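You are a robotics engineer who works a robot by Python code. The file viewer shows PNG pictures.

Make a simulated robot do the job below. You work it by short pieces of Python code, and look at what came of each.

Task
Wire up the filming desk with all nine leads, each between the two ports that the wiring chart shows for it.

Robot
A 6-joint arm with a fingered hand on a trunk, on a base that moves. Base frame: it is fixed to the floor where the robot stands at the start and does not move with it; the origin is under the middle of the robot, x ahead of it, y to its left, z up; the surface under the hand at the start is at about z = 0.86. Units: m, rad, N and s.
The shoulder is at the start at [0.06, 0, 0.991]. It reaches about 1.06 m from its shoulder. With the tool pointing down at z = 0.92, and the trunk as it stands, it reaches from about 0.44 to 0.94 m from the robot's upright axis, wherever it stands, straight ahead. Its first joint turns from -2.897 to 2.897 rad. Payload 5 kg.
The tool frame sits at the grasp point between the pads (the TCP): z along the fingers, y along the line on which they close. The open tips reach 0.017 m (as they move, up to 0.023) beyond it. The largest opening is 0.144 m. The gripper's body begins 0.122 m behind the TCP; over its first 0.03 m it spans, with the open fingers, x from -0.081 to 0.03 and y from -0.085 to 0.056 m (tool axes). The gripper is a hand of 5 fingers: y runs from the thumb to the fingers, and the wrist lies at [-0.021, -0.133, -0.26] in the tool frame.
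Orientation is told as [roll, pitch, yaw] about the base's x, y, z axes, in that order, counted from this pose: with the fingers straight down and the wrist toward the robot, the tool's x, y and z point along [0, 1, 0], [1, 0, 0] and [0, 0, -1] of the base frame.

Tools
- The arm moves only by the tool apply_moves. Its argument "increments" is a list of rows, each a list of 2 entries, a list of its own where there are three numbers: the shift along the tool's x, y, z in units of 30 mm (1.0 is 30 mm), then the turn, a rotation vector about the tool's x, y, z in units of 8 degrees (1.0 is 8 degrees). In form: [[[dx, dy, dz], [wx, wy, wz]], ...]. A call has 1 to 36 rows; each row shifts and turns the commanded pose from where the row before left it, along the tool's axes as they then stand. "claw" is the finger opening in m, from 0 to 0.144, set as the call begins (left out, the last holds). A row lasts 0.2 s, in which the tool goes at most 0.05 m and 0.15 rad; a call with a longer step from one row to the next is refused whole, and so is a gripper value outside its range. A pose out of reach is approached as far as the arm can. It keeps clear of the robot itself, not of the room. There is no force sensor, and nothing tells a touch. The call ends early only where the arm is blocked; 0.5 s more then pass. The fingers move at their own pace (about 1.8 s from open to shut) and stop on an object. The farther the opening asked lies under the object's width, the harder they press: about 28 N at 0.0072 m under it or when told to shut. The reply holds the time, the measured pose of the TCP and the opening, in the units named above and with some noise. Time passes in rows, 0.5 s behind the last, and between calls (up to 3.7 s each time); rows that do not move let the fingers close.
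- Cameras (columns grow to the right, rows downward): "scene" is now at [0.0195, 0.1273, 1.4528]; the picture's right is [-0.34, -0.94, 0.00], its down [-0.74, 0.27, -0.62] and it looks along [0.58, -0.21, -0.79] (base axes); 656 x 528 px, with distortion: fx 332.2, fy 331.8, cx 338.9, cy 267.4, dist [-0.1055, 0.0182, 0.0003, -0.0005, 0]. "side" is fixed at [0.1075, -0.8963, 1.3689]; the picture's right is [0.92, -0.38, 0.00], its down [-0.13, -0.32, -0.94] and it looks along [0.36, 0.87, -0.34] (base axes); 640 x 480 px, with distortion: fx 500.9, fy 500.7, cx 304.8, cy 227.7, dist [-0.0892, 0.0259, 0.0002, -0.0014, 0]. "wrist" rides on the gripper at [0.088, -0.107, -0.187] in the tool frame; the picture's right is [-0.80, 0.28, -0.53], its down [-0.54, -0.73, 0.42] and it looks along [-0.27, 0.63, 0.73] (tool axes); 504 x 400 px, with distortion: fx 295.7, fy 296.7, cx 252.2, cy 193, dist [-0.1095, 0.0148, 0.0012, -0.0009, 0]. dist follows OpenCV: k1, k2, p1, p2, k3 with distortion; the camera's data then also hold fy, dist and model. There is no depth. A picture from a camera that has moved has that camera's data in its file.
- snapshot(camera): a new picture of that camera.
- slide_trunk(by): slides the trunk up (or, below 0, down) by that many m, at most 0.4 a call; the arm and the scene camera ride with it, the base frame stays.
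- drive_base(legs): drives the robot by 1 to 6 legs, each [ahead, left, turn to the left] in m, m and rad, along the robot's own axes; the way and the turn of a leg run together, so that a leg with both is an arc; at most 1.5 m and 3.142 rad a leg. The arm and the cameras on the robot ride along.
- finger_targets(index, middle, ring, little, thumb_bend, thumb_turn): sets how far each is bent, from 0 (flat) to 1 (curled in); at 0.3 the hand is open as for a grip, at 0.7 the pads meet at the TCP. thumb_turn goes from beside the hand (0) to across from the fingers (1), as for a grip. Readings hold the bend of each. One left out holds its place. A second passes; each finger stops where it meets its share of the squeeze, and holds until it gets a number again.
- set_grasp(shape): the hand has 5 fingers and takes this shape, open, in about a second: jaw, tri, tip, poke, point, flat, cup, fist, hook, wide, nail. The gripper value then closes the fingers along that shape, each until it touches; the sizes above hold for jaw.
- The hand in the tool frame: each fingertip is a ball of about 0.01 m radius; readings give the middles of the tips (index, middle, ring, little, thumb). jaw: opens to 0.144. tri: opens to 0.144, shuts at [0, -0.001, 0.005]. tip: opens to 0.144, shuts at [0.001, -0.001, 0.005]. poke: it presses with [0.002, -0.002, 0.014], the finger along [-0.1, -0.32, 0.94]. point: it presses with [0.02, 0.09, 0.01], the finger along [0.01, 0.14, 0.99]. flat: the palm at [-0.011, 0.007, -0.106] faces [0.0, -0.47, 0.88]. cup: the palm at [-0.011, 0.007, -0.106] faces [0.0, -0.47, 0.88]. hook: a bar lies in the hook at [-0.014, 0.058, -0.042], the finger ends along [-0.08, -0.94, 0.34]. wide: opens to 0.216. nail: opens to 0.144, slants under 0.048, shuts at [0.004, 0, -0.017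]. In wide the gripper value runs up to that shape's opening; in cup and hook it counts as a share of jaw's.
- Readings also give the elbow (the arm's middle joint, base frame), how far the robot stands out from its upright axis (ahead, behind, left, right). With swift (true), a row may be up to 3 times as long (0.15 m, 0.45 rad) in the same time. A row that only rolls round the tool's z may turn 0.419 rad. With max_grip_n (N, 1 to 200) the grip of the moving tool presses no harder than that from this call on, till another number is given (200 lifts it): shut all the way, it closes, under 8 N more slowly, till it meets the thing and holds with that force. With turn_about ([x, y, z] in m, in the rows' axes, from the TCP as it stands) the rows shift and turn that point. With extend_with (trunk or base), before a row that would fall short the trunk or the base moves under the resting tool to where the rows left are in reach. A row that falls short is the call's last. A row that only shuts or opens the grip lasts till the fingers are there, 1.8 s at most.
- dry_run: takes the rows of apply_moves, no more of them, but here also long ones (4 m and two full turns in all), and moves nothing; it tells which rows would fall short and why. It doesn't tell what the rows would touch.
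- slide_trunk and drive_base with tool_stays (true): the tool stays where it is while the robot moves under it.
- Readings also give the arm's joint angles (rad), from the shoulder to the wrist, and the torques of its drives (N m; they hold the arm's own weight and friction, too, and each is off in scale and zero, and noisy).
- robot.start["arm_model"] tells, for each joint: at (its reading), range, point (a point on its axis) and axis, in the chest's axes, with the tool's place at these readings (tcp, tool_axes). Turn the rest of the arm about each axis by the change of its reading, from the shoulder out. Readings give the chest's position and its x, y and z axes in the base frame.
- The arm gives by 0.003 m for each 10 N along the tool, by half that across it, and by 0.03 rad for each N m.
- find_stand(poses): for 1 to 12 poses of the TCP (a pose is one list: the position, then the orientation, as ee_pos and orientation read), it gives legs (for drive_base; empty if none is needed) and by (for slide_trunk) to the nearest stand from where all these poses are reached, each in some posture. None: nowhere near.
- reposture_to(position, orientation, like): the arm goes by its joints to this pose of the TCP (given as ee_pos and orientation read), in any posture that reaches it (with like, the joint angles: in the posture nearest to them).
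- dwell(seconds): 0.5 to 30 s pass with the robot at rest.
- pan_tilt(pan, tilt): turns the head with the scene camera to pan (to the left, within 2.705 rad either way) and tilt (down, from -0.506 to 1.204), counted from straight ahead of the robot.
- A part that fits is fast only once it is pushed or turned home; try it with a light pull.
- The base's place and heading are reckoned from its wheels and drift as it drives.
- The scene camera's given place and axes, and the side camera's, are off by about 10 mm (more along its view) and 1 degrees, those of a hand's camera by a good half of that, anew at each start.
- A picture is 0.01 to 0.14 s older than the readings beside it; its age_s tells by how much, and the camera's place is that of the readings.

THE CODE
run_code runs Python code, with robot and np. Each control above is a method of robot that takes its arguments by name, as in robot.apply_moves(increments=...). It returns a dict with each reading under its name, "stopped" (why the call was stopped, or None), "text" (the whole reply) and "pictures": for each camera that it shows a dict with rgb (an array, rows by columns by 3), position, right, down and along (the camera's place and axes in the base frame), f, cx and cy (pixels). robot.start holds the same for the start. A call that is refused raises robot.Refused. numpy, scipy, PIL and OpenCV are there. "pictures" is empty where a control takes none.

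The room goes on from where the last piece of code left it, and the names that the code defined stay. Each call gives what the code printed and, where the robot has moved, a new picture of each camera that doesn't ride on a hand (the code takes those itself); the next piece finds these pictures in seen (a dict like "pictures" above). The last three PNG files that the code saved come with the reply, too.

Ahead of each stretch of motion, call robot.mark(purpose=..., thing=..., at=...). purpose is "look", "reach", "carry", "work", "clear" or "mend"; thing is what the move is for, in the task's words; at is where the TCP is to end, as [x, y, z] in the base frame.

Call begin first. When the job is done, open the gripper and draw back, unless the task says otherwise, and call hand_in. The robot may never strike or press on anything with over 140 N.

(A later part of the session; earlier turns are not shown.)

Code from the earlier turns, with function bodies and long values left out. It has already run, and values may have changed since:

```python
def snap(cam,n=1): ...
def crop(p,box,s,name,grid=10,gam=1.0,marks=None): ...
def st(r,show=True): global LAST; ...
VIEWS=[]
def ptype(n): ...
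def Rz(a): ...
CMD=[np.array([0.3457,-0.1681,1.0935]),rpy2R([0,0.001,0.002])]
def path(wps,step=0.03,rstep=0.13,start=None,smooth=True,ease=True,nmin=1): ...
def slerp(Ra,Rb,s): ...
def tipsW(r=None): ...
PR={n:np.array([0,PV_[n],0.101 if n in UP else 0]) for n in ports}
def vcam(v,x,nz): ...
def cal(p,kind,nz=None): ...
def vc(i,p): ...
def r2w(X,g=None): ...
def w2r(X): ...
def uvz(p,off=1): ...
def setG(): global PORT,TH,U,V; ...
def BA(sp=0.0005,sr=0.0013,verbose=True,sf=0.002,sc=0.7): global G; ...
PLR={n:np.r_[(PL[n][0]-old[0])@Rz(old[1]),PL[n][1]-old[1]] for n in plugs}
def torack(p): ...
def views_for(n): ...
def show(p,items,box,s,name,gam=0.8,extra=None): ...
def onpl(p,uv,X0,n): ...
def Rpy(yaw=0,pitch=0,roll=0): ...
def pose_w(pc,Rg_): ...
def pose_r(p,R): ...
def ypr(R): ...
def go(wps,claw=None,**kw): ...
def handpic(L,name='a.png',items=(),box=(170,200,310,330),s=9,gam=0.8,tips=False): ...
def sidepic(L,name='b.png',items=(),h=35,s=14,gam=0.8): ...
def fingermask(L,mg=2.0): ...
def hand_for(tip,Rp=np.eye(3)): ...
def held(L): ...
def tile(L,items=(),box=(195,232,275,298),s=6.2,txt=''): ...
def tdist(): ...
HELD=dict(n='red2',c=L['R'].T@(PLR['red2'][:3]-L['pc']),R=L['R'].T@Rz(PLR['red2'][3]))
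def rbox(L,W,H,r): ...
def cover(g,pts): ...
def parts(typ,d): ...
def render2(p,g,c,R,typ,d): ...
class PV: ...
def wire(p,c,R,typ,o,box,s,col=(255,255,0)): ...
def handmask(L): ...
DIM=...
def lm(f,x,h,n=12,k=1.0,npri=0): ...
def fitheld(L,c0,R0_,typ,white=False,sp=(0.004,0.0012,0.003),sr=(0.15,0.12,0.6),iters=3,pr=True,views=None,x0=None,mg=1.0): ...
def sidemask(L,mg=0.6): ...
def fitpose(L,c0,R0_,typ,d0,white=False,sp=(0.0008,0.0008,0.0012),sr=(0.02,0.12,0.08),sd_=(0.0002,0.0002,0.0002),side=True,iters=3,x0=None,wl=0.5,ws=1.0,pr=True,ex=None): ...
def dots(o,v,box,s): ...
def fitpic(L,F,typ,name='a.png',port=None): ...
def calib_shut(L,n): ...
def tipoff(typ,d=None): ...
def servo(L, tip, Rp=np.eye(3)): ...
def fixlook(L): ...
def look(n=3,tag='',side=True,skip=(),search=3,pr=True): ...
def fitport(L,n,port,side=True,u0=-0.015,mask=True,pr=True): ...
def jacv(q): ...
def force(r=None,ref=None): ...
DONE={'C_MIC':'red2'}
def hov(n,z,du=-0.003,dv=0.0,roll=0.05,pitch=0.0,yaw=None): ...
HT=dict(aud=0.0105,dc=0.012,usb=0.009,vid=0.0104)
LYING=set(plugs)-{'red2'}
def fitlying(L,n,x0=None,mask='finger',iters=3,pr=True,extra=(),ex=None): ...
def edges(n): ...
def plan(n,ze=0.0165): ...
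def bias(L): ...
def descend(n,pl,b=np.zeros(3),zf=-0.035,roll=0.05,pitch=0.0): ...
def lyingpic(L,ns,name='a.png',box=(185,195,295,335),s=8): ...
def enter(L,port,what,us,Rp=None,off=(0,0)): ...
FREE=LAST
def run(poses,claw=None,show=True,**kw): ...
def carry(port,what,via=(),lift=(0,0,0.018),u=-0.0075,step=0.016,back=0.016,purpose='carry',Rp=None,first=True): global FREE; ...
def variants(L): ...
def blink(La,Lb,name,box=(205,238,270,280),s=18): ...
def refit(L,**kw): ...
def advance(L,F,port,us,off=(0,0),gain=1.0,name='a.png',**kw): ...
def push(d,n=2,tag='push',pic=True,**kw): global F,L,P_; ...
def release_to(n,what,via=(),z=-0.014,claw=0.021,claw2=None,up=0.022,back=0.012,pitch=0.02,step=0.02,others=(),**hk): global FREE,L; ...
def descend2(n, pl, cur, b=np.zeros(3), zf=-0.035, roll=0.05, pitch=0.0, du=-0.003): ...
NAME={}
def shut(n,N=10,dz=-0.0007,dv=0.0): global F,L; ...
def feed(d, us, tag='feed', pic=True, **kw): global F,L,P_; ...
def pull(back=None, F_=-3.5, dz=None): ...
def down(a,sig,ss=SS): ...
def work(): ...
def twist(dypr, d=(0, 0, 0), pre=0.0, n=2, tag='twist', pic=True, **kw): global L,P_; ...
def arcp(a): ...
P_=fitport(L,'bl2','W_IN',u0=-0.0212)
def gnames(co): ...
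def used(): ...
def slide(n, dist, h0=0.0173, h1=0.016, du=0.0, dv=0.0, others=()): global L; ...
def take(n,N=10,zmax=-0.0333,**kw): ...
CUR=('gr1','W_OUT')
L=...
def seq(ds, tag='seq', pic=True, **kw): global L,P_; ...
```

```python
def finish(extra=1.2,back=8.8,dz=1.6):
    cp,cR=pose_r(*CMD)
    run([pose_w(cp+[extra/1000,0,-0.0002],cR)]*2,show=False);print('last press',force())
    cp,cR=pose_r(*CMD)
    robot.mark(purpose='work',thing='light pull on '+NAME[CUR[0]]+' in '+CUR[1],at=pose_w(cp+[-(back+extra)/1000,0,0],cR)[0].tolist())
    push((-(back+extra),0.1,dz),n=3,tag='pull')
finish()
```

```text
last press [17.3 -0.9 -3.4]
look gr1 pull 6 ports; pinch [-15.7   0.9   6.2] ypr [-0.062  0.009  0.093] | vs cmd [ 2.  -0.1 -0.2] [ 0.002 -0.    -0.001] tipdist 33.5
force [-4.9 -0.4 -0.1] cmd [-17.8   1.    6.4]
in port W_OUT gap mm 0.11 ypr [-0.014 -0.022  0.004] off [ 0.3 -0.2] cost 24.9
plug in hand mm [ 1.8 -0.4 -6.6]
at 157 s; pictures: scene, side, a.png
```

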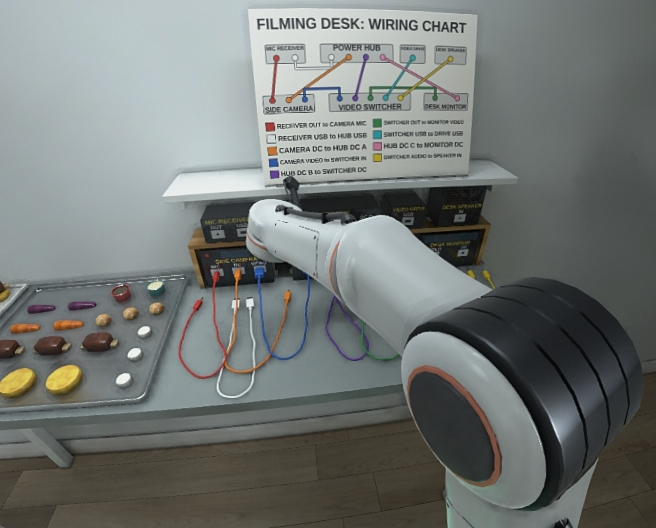

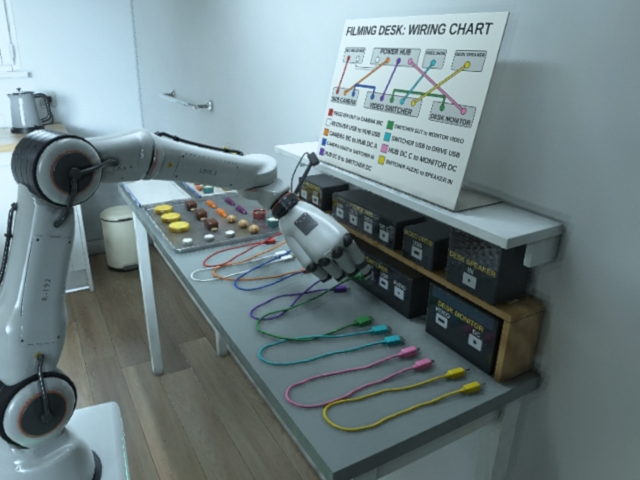

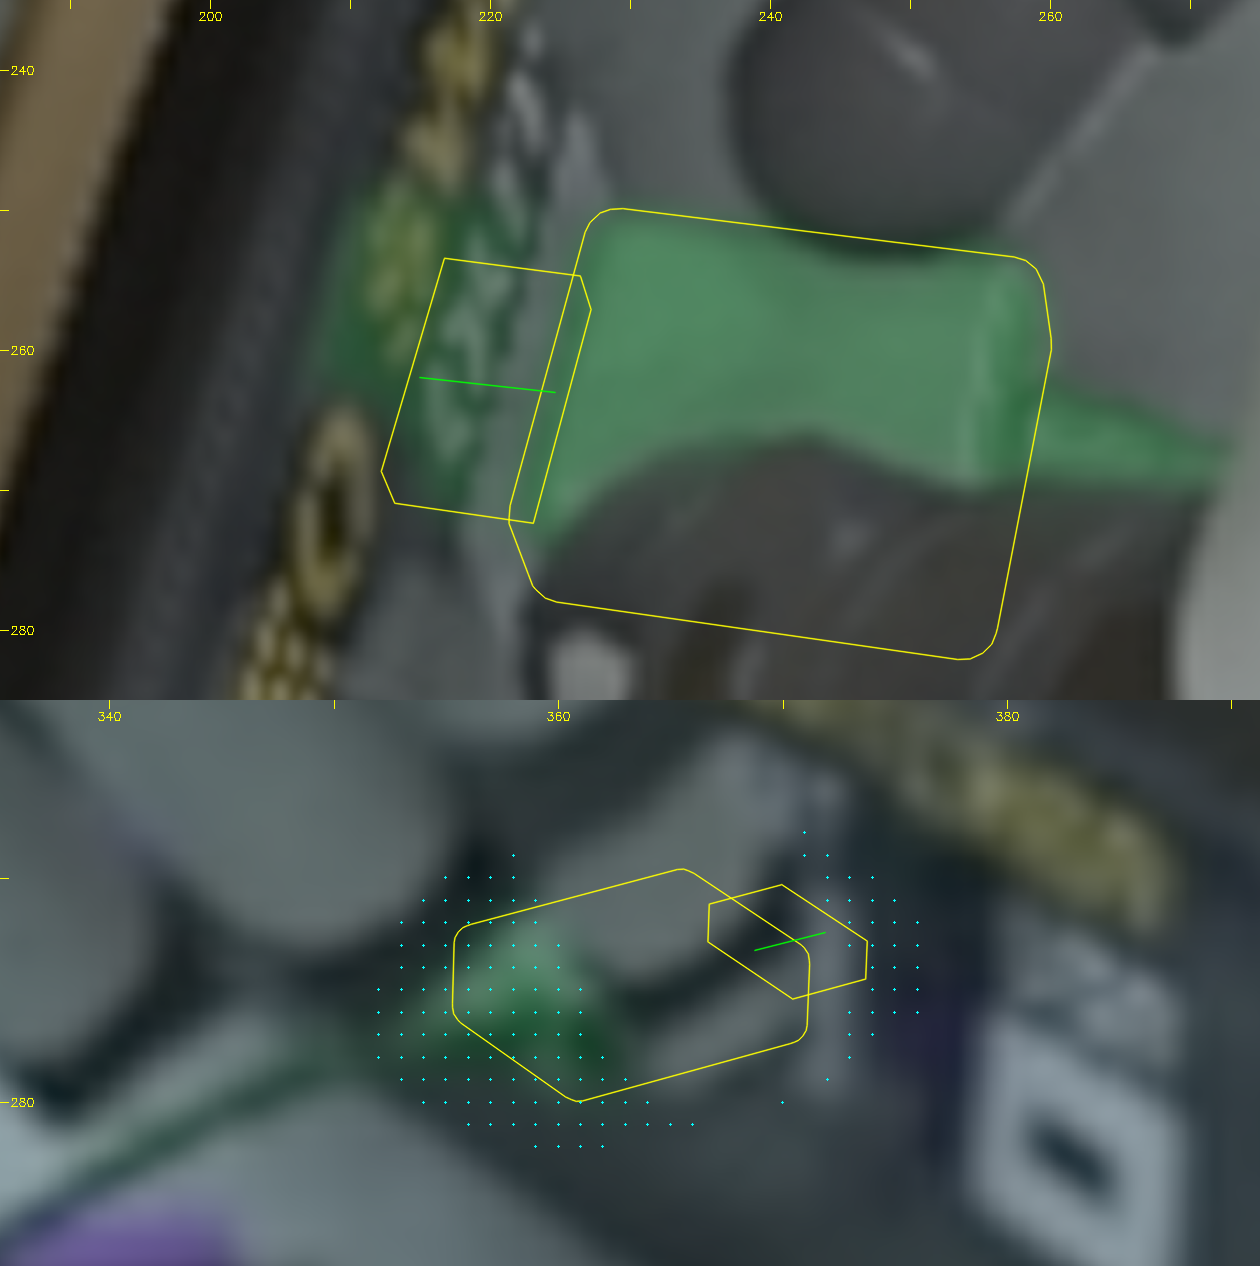

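```python
def survey(ns,n=6,hand=True,side=True,scene=False,yaws=(0,),name='a.png',pr=True):
    # fit lying plugs in the pictures of the standing cameras (and the hand camera, where it sees them)
    S=look(tag='survey',n=n,skip=tuple(DONE)+(CUR[1],),pr=False);ex=[S['side']] if side else []
    if scene: S['scene']=torack(cal(snap('scene',n),'scene'));ex.append(S['scene'])
    return S
S=survey(['gr2'])
o1=show(S['cam'],[(PLR[k][:3],Rz(PLR[k][3]),ptype(k)) for k in('gr2','te1','te2','pu1','pi1')],(150,60,430,400),3,'a.png',0.8)
o2=show(S['side'],[(PLR[k][:3],Rz(PLR[k][3]),ptype(k)) for k in('gr2','te1','te2','pu1','pi1','pi2','ye1','ye2')],(230,260,500,440),5,'b.png',0.8)
```

```text
at 157 s; pictures: a.png, b.png
```

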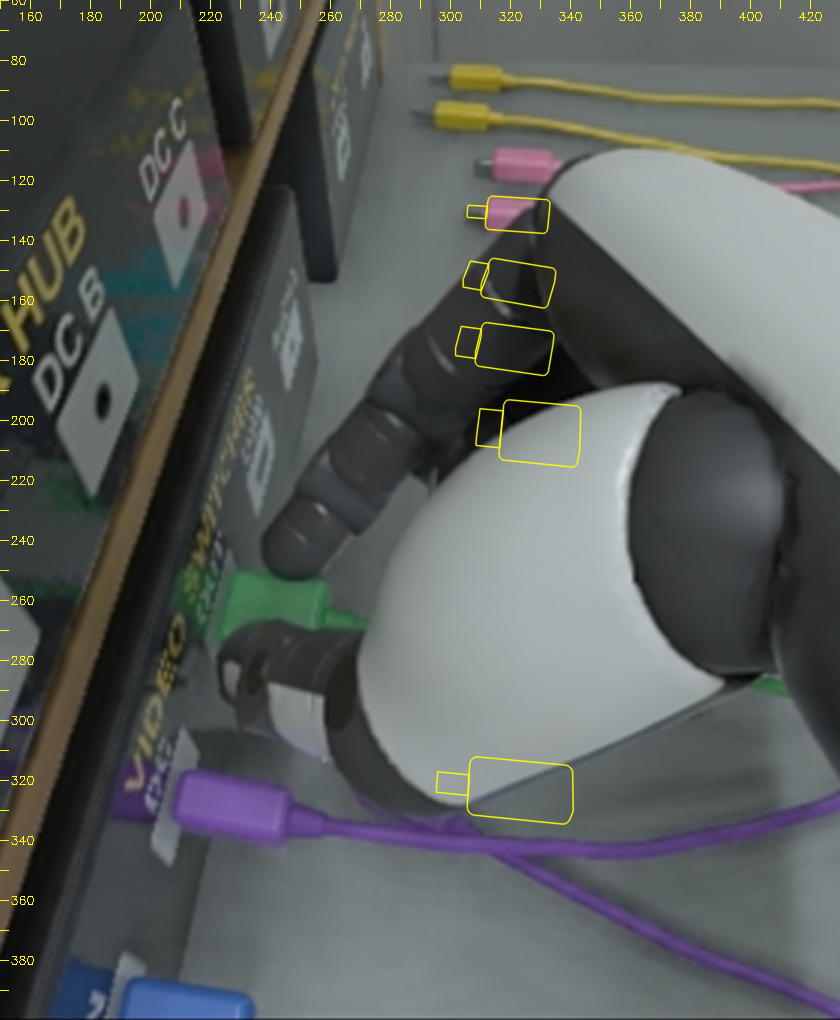

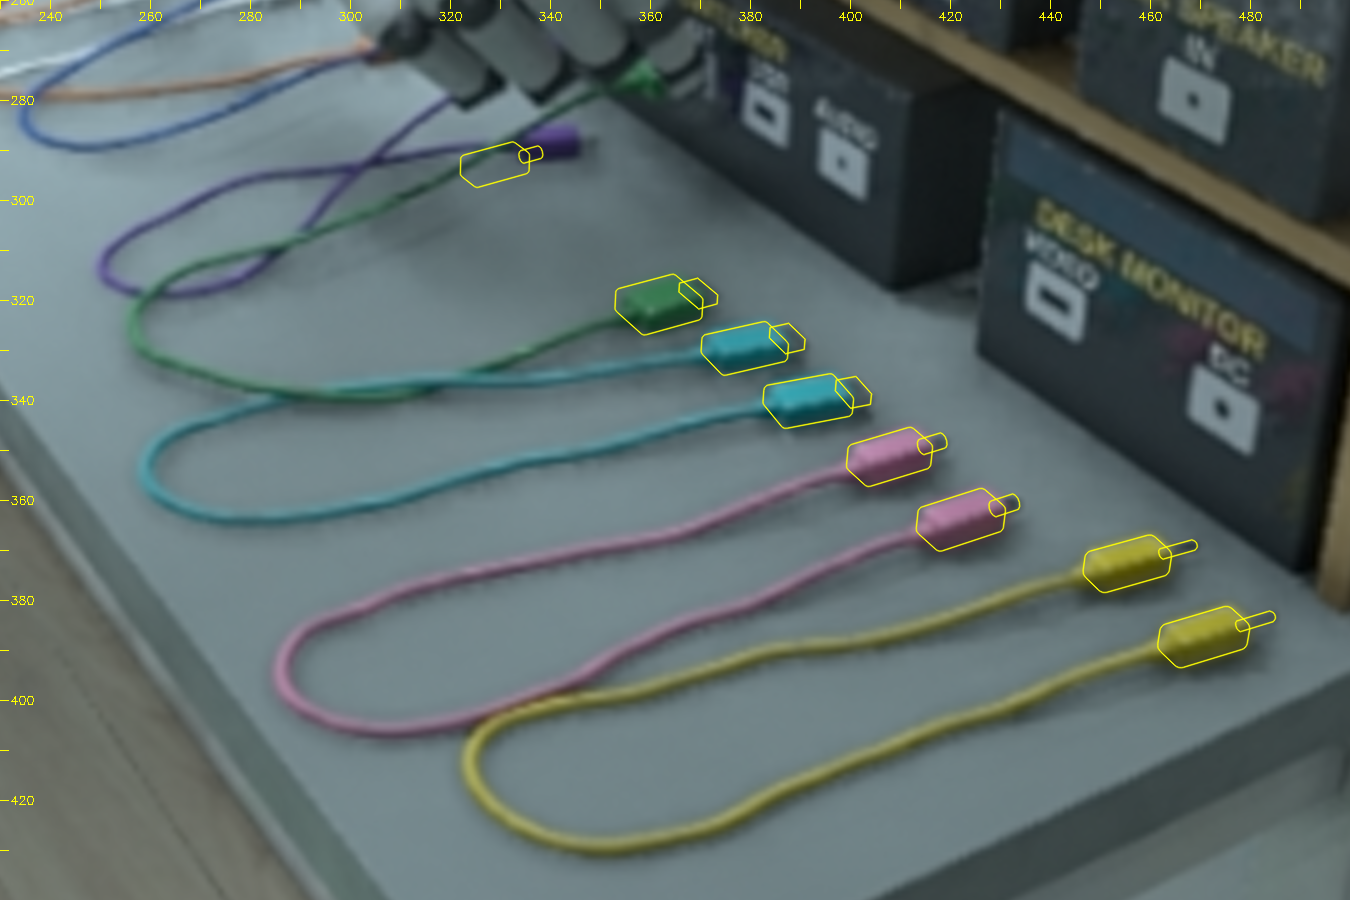

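```python
def clear(n,pc,R,td,names_=None):
    # least distance (mm) of the index and thumb ends (capsules) to the other lying plugs
    out={}
    Rb=R@Rpy(0,0,-0.05)
    for f,tip,d,r in(('index',pc+R@[0.0003,-td/2-0.0007,0.0011],np.array([-0.55,-0.78,0.63]),0.009),('thumb',pc+R@[0.001,td/2-0.0007,0.0004],np.array([-0.66,0.65,0.76]),0.0112)):
        d=Rb@d/np.linalg.norm(d);X=tip+np.arange(0,0.04,0.001)[:,None]*d
        for m in (names_ or LYING):
            q=(X-PLR[m][:3])@Rz(PLR[m][3]);h=np.array([DIM[ptype(m)][0]/2,DIM[ptype(m)][1]/2,HT[ptype(m)]/2])-0.001
            dist=np.linalg.norm(np.maximum(abs(q)-h,0),axis=1).min()-0.001-r
            if dist<0.006: out[f+'-'+m]=round(dist*1000,1)
    return out
LYING.discard('gr1')
for du in(-0.004,-0.007): print(du,clear('gr2',*hov('gr2',-0.034,du=du,dv=0.002,roll=0.1),0.044))
L=release_to('gr2','green lead, right plug',via=[(-0.055,-0.04,0.022),(-0.085,-0.085,0.0)],claw=0.0225,others=('te1',),dv=0.001,du=-0.007,roll=0.09,z=-0.016,pitch=0.02)
print((L['tips']*1000).round(1),clear('gr2',*hov('gr2',-0.034,du=-0.007,dv=0.002,roll=0.1),0.044))
```

```text
-0.004 {'index-te1': np.float64(-0.3), 'index-gr2': np.float64(0.8), 'thumb-gr2': np.float64(1.4)}
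-0.007 {'index-te1': np.float64(1.7), 'index-gr2': np.float64(0.8), 'thumb-gr2': np.float64(1.4)}
t 159.9 stop None uvz [-0.0968 -0.0992 -0.0136] err mm [-0.4  0.5 -1.4] rot [-0.002 -0.003 -0.003] w 0.023 
   tips [0.0018, 0.0222, 0.0064] [-0.0013, -0.0222, 0.0029] tau [0.36, -16.14, -0.04, -13.4, -2.35, -0.38, -0.09] chestz 0.8603
look gr2 hover 6 ports; pinch [-92.4 -99.  -17.2] ypr [-0.047  0.017  0.088] | vs cmd [ 0.7 -0.1 -1.2] [-0.002 -0.003 -0.003] tipdist 44.6
lying gr2 [ -84.6 -100.9  -38.7] 0.032 moved [ 1.49 -0.61  0.08] cost/n 0.8
lying te1 [ -75.4 -141.3  -38.9] -0.203 moved [ 0.8   0.44 -0.08] cost/n 1.0
[[ -92.4 -122.3  -17.7]
 [ -92.6  -77.7  -15.8]] {'index-te1': np.float64(-1.3), 'index-gr2': np.float64(0.8), 'thumb-gr2': np.float64(1.4)}
at 160 s; pictures: scene, side, a.png
```

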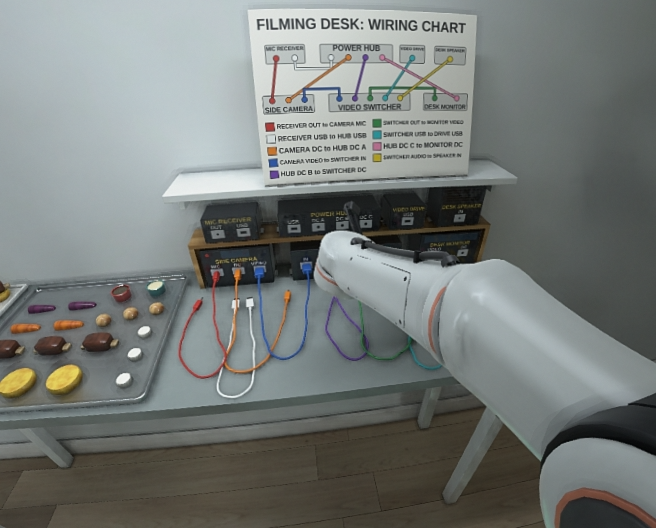

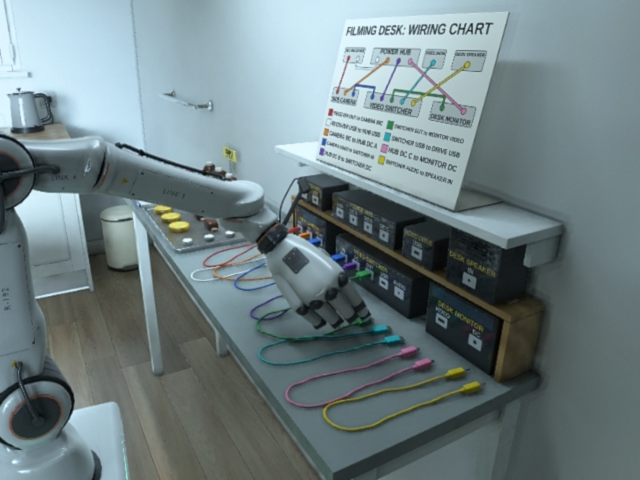

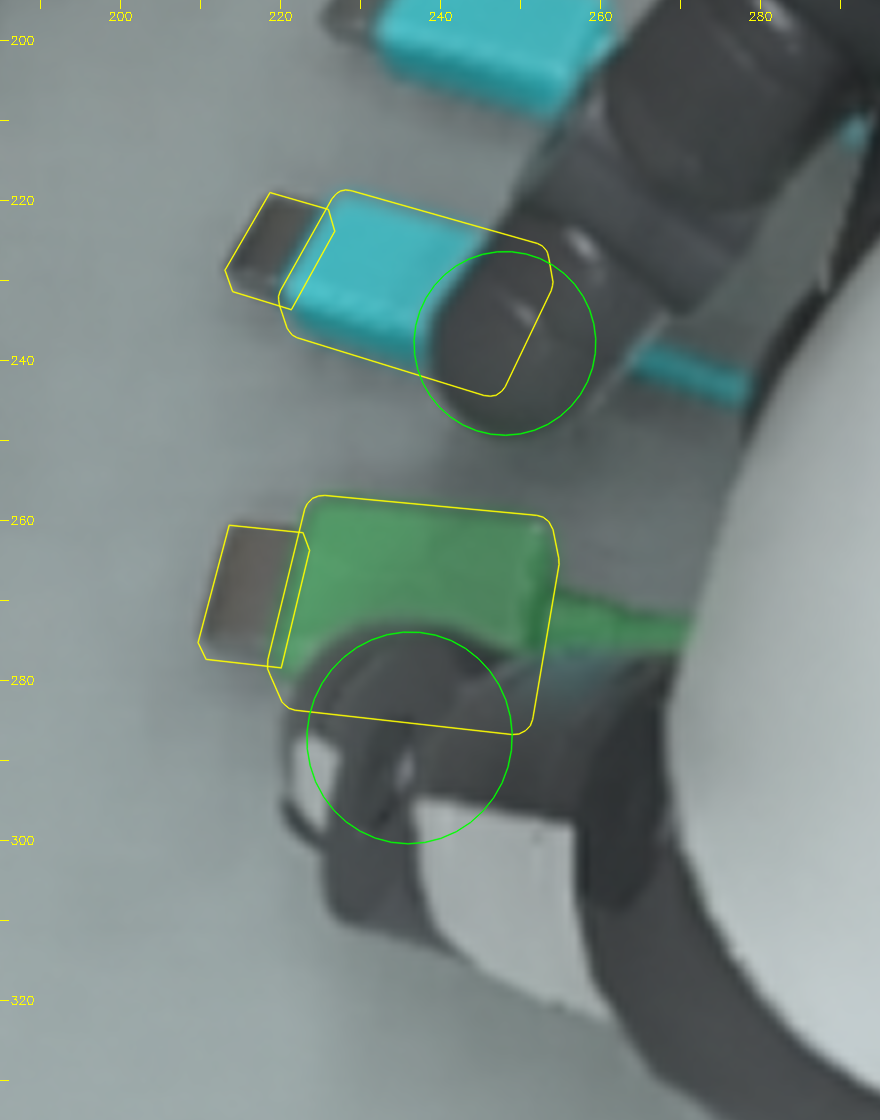

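```python
print(clear('gr2',*hov('gr2',-0.034,du=-0.0075,dv=0.0025,roll=0.1,yaw=-0.01),0.044))
take('gr2',dv=0.0024,roll=0.10,pitch=0.015,yaw=-0.01,du=-0.008,others=('te1',),step=0.007,zmax=-0.033)
```

```text
{'index-te1': np.float64(0.4), 'index-gr2': np.float64(0.0), 'thumb-gr2': np.float64(2.2)}
look gr2 open 5 ports; pinch [-92.9 -98.6 -33.5] ypr [-0.007  0.014  0.094] | vs cmd [-0.3 -0.2  2.5] [ 0.003 -0.001 -0.006] tipdist 44.2
[-0.6  1.1 -7.1] [[-92.0, -121.9, -34.2], [-92.5, -77.7, -31.7]]
lying gr2 [-84.5 -99.4 -38.7] 0.041 moved [0.08 1.5  0.01] cost/n 1.0
lying te1 [ -75.2 -141.1  -38.9] -0.222 moved [ 0.14  0.16 -0.02] cost/n 0.9
tips in plug frame [[-8.4, -22.2, 4.5], [-7.0, 22.0, 7.0]]
look gr2 shut 5 ports; pinch [-93.2 -99.  -33.8] ypr [-0.009  0.015  0.094] | vs cmd [-0.7 -0.6  2.2] [ 0.002 -0.    -0.006] tipdist 37.5
[ 1.1  1.6 -7. ] [[-91.8, -117.9, -33.9], [-93.0, -80.5, -33.0]]
fit c [-84.5 -98.7 -38.7] ypr [ 0.029 -0.     0.003] TIP [-62.4 -98.1 -38.7] d [0.1 0.7 0. ] [-0.012 -0.     0.003] [-0.1 -0.9 -0. ] cost 26.1 sd [0.2  0.19 0.05 0.01 0.   0.03]
in hand [ 8.9 -0.1 -4.8] [ 0.038 -0.011 -0.092]
at 162 s; pictures: scene, side, b.png, a.png
```

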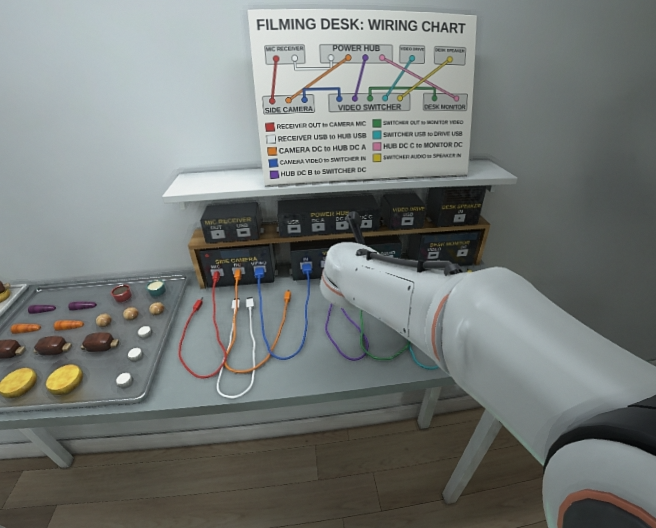

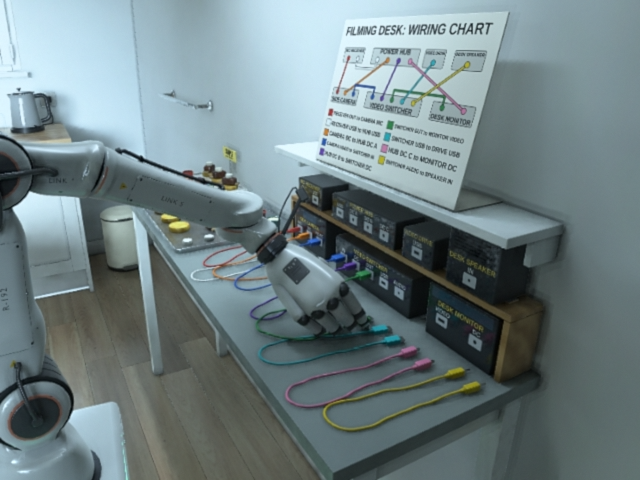

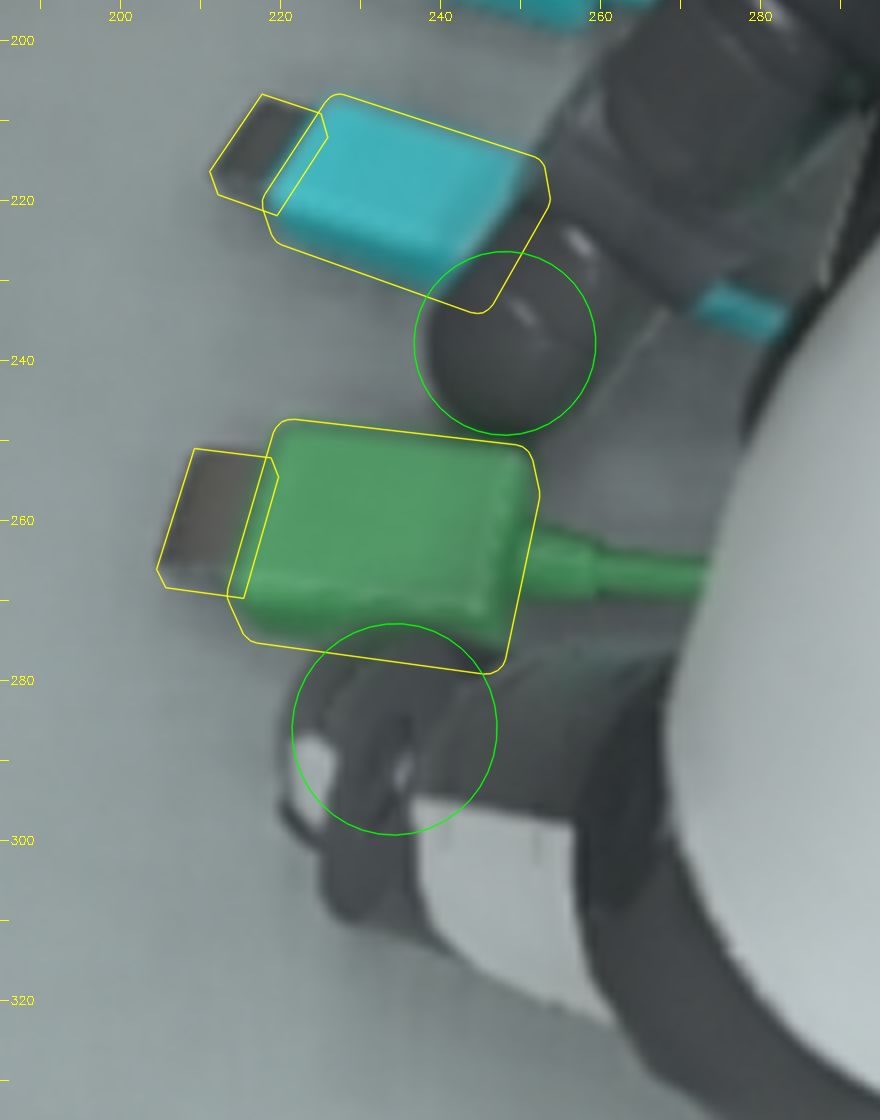

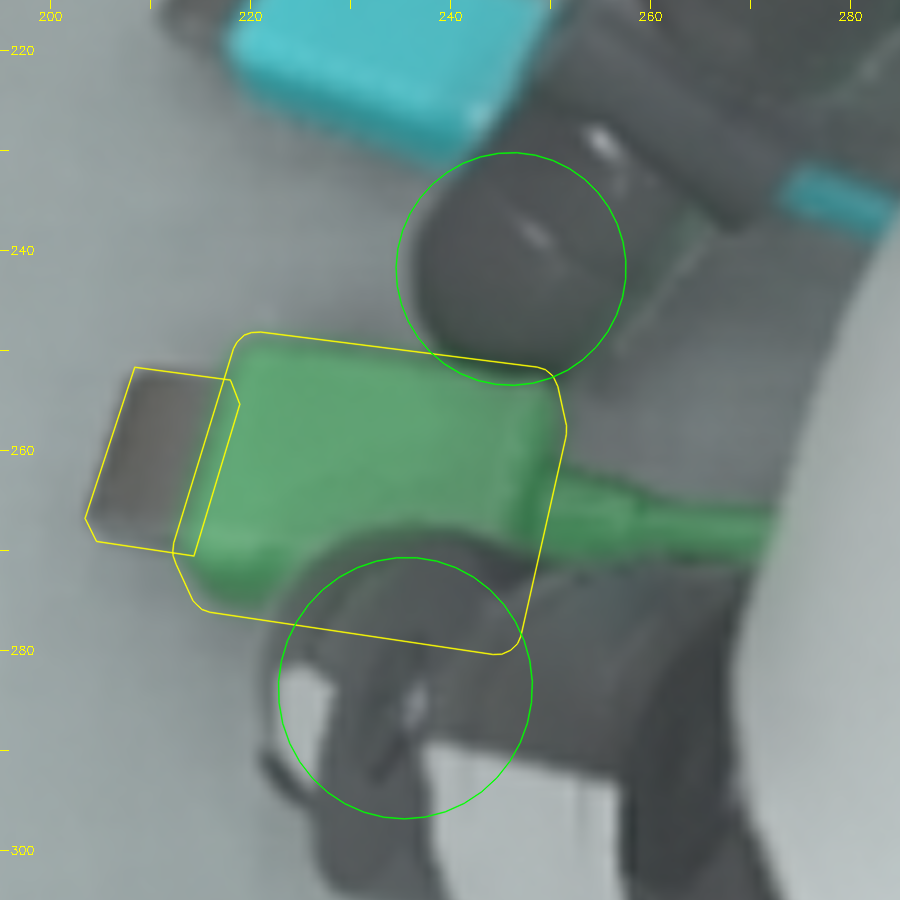

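```python
def carry(port,what,via=(),lift=(0,0,0.018),u=-0.005,step=0.016,back=0.016,purpose='carry',Rp=None,first=True,off=(0,0.0,0.0011)):
    global FREE
    LYING.discard(HELD['n']);pc,Rh=hand_for(PR[port]+[u,0,0],np.eye(3) if Rp is None else Rp);c0=pose_r(*CMD);lift=np.array(lift,float)
    pc=pc+off
    robot.mark(purpose=purpose,thing=what,at=pose_w(pc,Rh)[0].tolist())
    fs=[pose_w(c0[0]+lift*z/lift[2],c0[1]) for z in(0.003,0.009)] if first else []
    mid=[(np.array(p),slerp(c0[1],Rh,(i+1)/(len(via)+1))) for i,p in enumerate(via)]
    ps=fs+path(([pose_w(c0[0]+lift,c0[1])] if first else [])+[pose_w(*m) for m in mid]+[pose_w(pc-[back,0,0],Rh)],step=step,start=fs[-1] if first else CMD)
    ps+=[pose_w(pc-[back*f,0,0],Rh) for f in(0.65,0.35,0.13,0)]
    for i in range(0,len(ps),36): run(ps[i:i+36],show=False)
    FREE=LAST
    L=look(tag=HELD['n']+' pre',n=5,skip=tuple(DONE)+(port,));print(list(VIEWS[L['i']]['ob']));F=refit(L);fitpic(L,F,ptype(HELD['n']),port=port)
    print('in hand',(HELD['c']*1000).round(1),ypr(HELD['R']).round(3),'tip by table calibration',((L['pc']+L['R']@(HELD['c0']+HELD['R0']@tipoff(ptype(HELD['n'])))-PR[port])*1000).round(1),'tip by picture',((F['tip']-PR[port])*1000).round(1))
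    return L,F
CUR=('gr2','M_VID')
L,F=carry('M_VID','green lead plug to monitor VIDEO port',via=[(-0.072,-0.17,0.003)],Rp=Rpy(-0.03,0,0.005))
```

```text
look gr2 pre 2 ports; pinch [ -36.1 -219.4    4.5] ypr [-0.062  0.015  0.093] | vs cmd [-0.2 -0.2 -1.5] [ 0.005  0.    -0.003] tipdist 37.2
['S_IN', 'M_DC']
fit c [ -27.9 -219.6   -0.9] ypr [-0.027 -0.026 -0.017] TIP [  -5.9 -220.2   -0.3] d [-0.7  0.  -0.5] [-0.002 -0.026 -0.02 ] [-0.3 -0.1 -0. ] cost 14.0 sd [0.32 0.26 0.65 0.01 0.04 0.05]
in hand [ 8.3 -0.2 -5.2] [ 0.039 -0.038 -0.111] tip by table calibration [-5.2 -0.1 -0.4] tip by picture [-5.9 -0.2 -0.3]
at 166 s; pictures: scene, side, a.png
```

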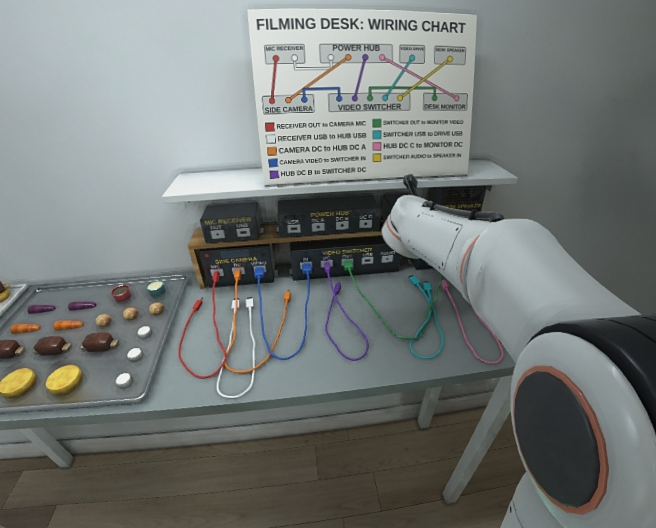

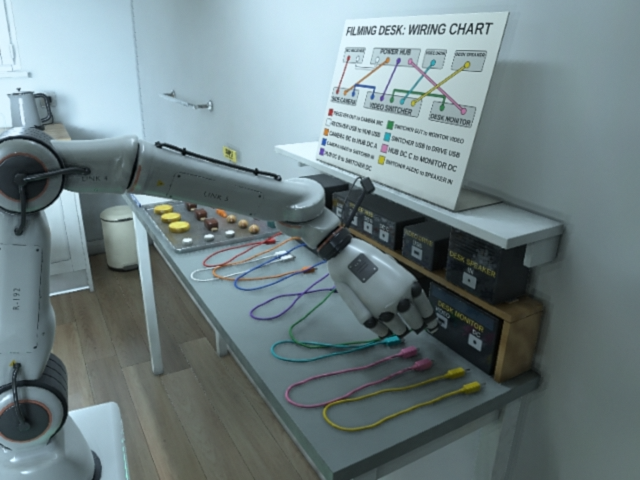

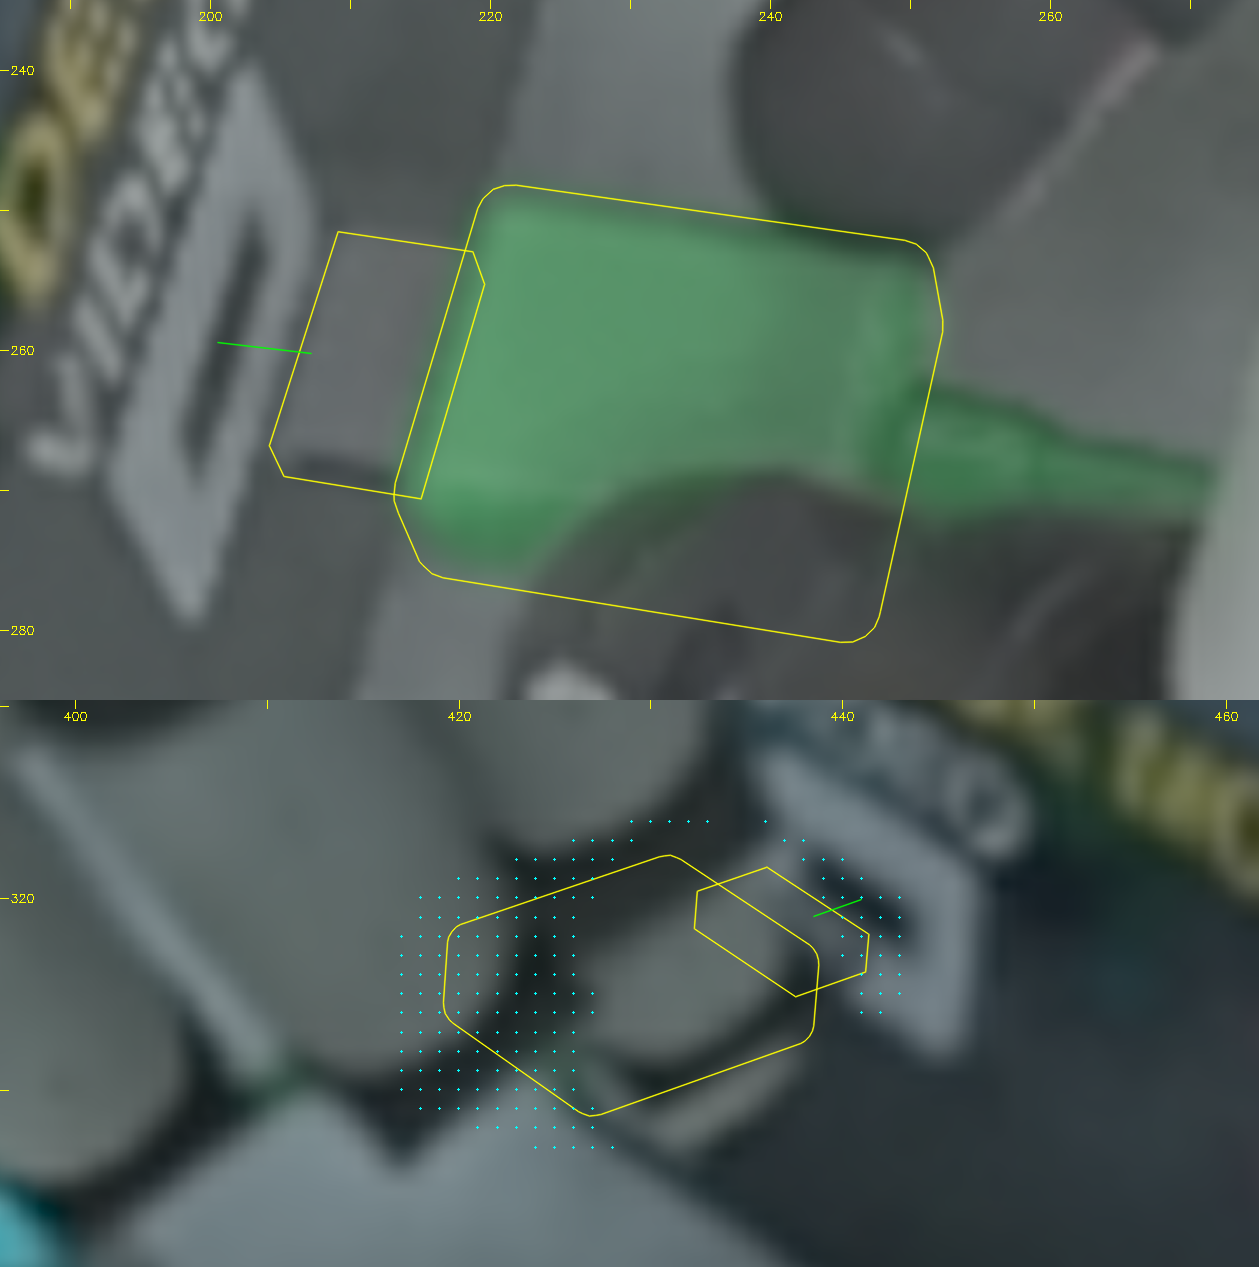

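```python
def relook(n=6):
    global L,F
    L=look(tag=CUR[0]+' pre2',n=n,skip=tuple(DONE));print(list(VIEWS[L['i']]['ob']));F=refit(L);fitpic(L,F,ptype(CUR[0]),port=CUR[1])
    print('tip by table calibration',((L['pc']+L['R']@(HELD['c0']+HELD['R0']@tipoff(ptype(HELD['n'])))-PR[CUR[1]])*1000).round(1),'tip by picture',((F['tip']-PR[CUR[1]])*1000).round(1))
relook()
sc=snap('scene',6);crop(sc,(310,240,520,380),6,'b.png',gam=0.8)
```

```text
look gr2 pre2 2 ports; pinch [ -36.1 -219.4    4.5] ypr [-0.062  0.015  0.093] | vs cmd [-0.2 -0.2 -1.5] [ 0.005  0.    -0.003] tipdist 37.2
['S_IN', 'M_DC']
fit c [ -27.9 -219.6   -0.9] ypr [-0.027 -0.026 -0.015] TIP [  -5.9 -220.2   -0.3] d [-0.7  0.  -0.5] [-0.002 -0.026 -0.018] [-0.3 -0.1 -0. ] cost 13.9 sd [0.32 0.26 0.65 0.01 0.04 0.05]
tip by table calibration [-5.2 -0.1 -0.4] tip by picture [-5.9 -0.2 -0.3]
at 166 s; pictures: a.png, b.png
```

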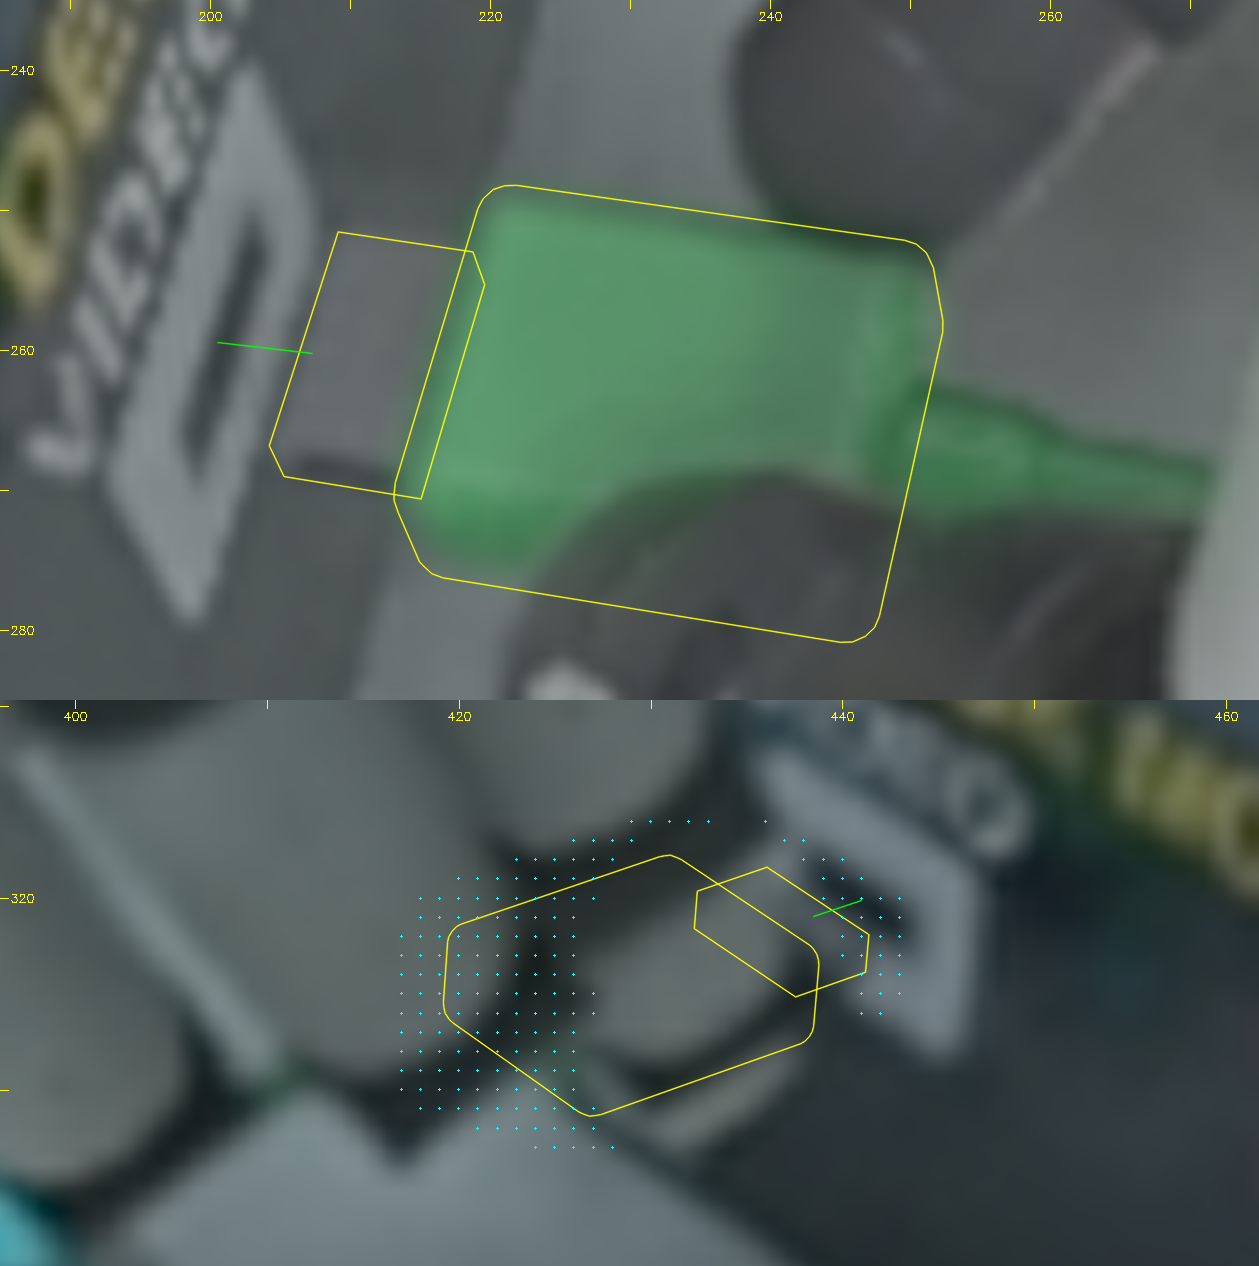

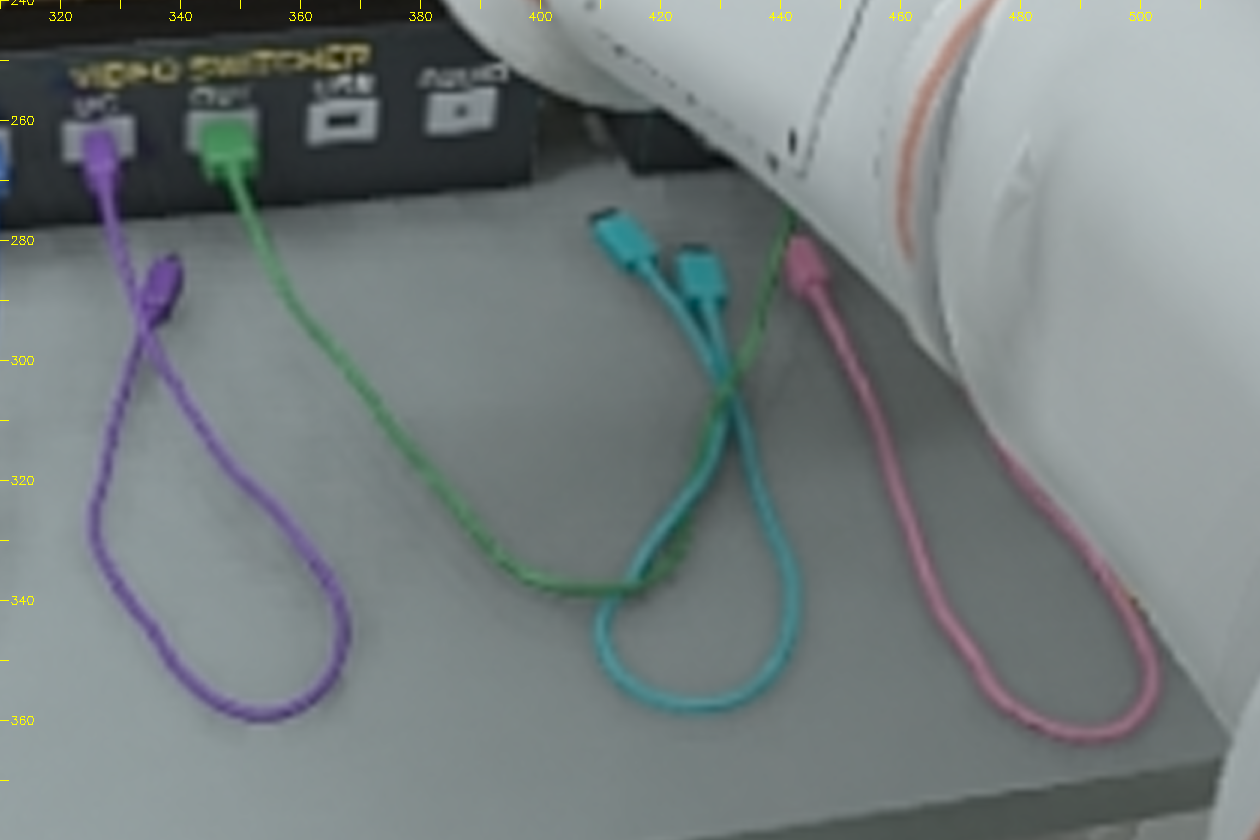

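```python
feed((0.4,0.4),(2.8,4.8,6.2))
crop(L['cam'],(188,232,238,282),20,'b.png',gam=0.7)
```

```text
look gr2 feed 3 ports; pinch [ -29.8 -219.4    5.2] ypr [-0.066  0.013  0.095] | vs cmd [-0.1 -0.6 -1.2] [ 0.002 -0.001 -0.001] tipdist 36.5
force [1.2 0.5 0.6] cmd [ -29.7 -218.7    6.4]
fit c [ -22.2 -219.5    0.3] ypr [-0.03  -0.041 -0.004] TIP [  -0.2 -220.2    1.2] d [-1.4  0.1 -0.1] [-0.001 -0.04  -0.008] [-0.1 -0.  -0. ] cost 14.5 sd [0.31 0.24 0.36 0.01 0.04 0.05]
at 167 s; pictures: scene, side, a.png, b.png
```

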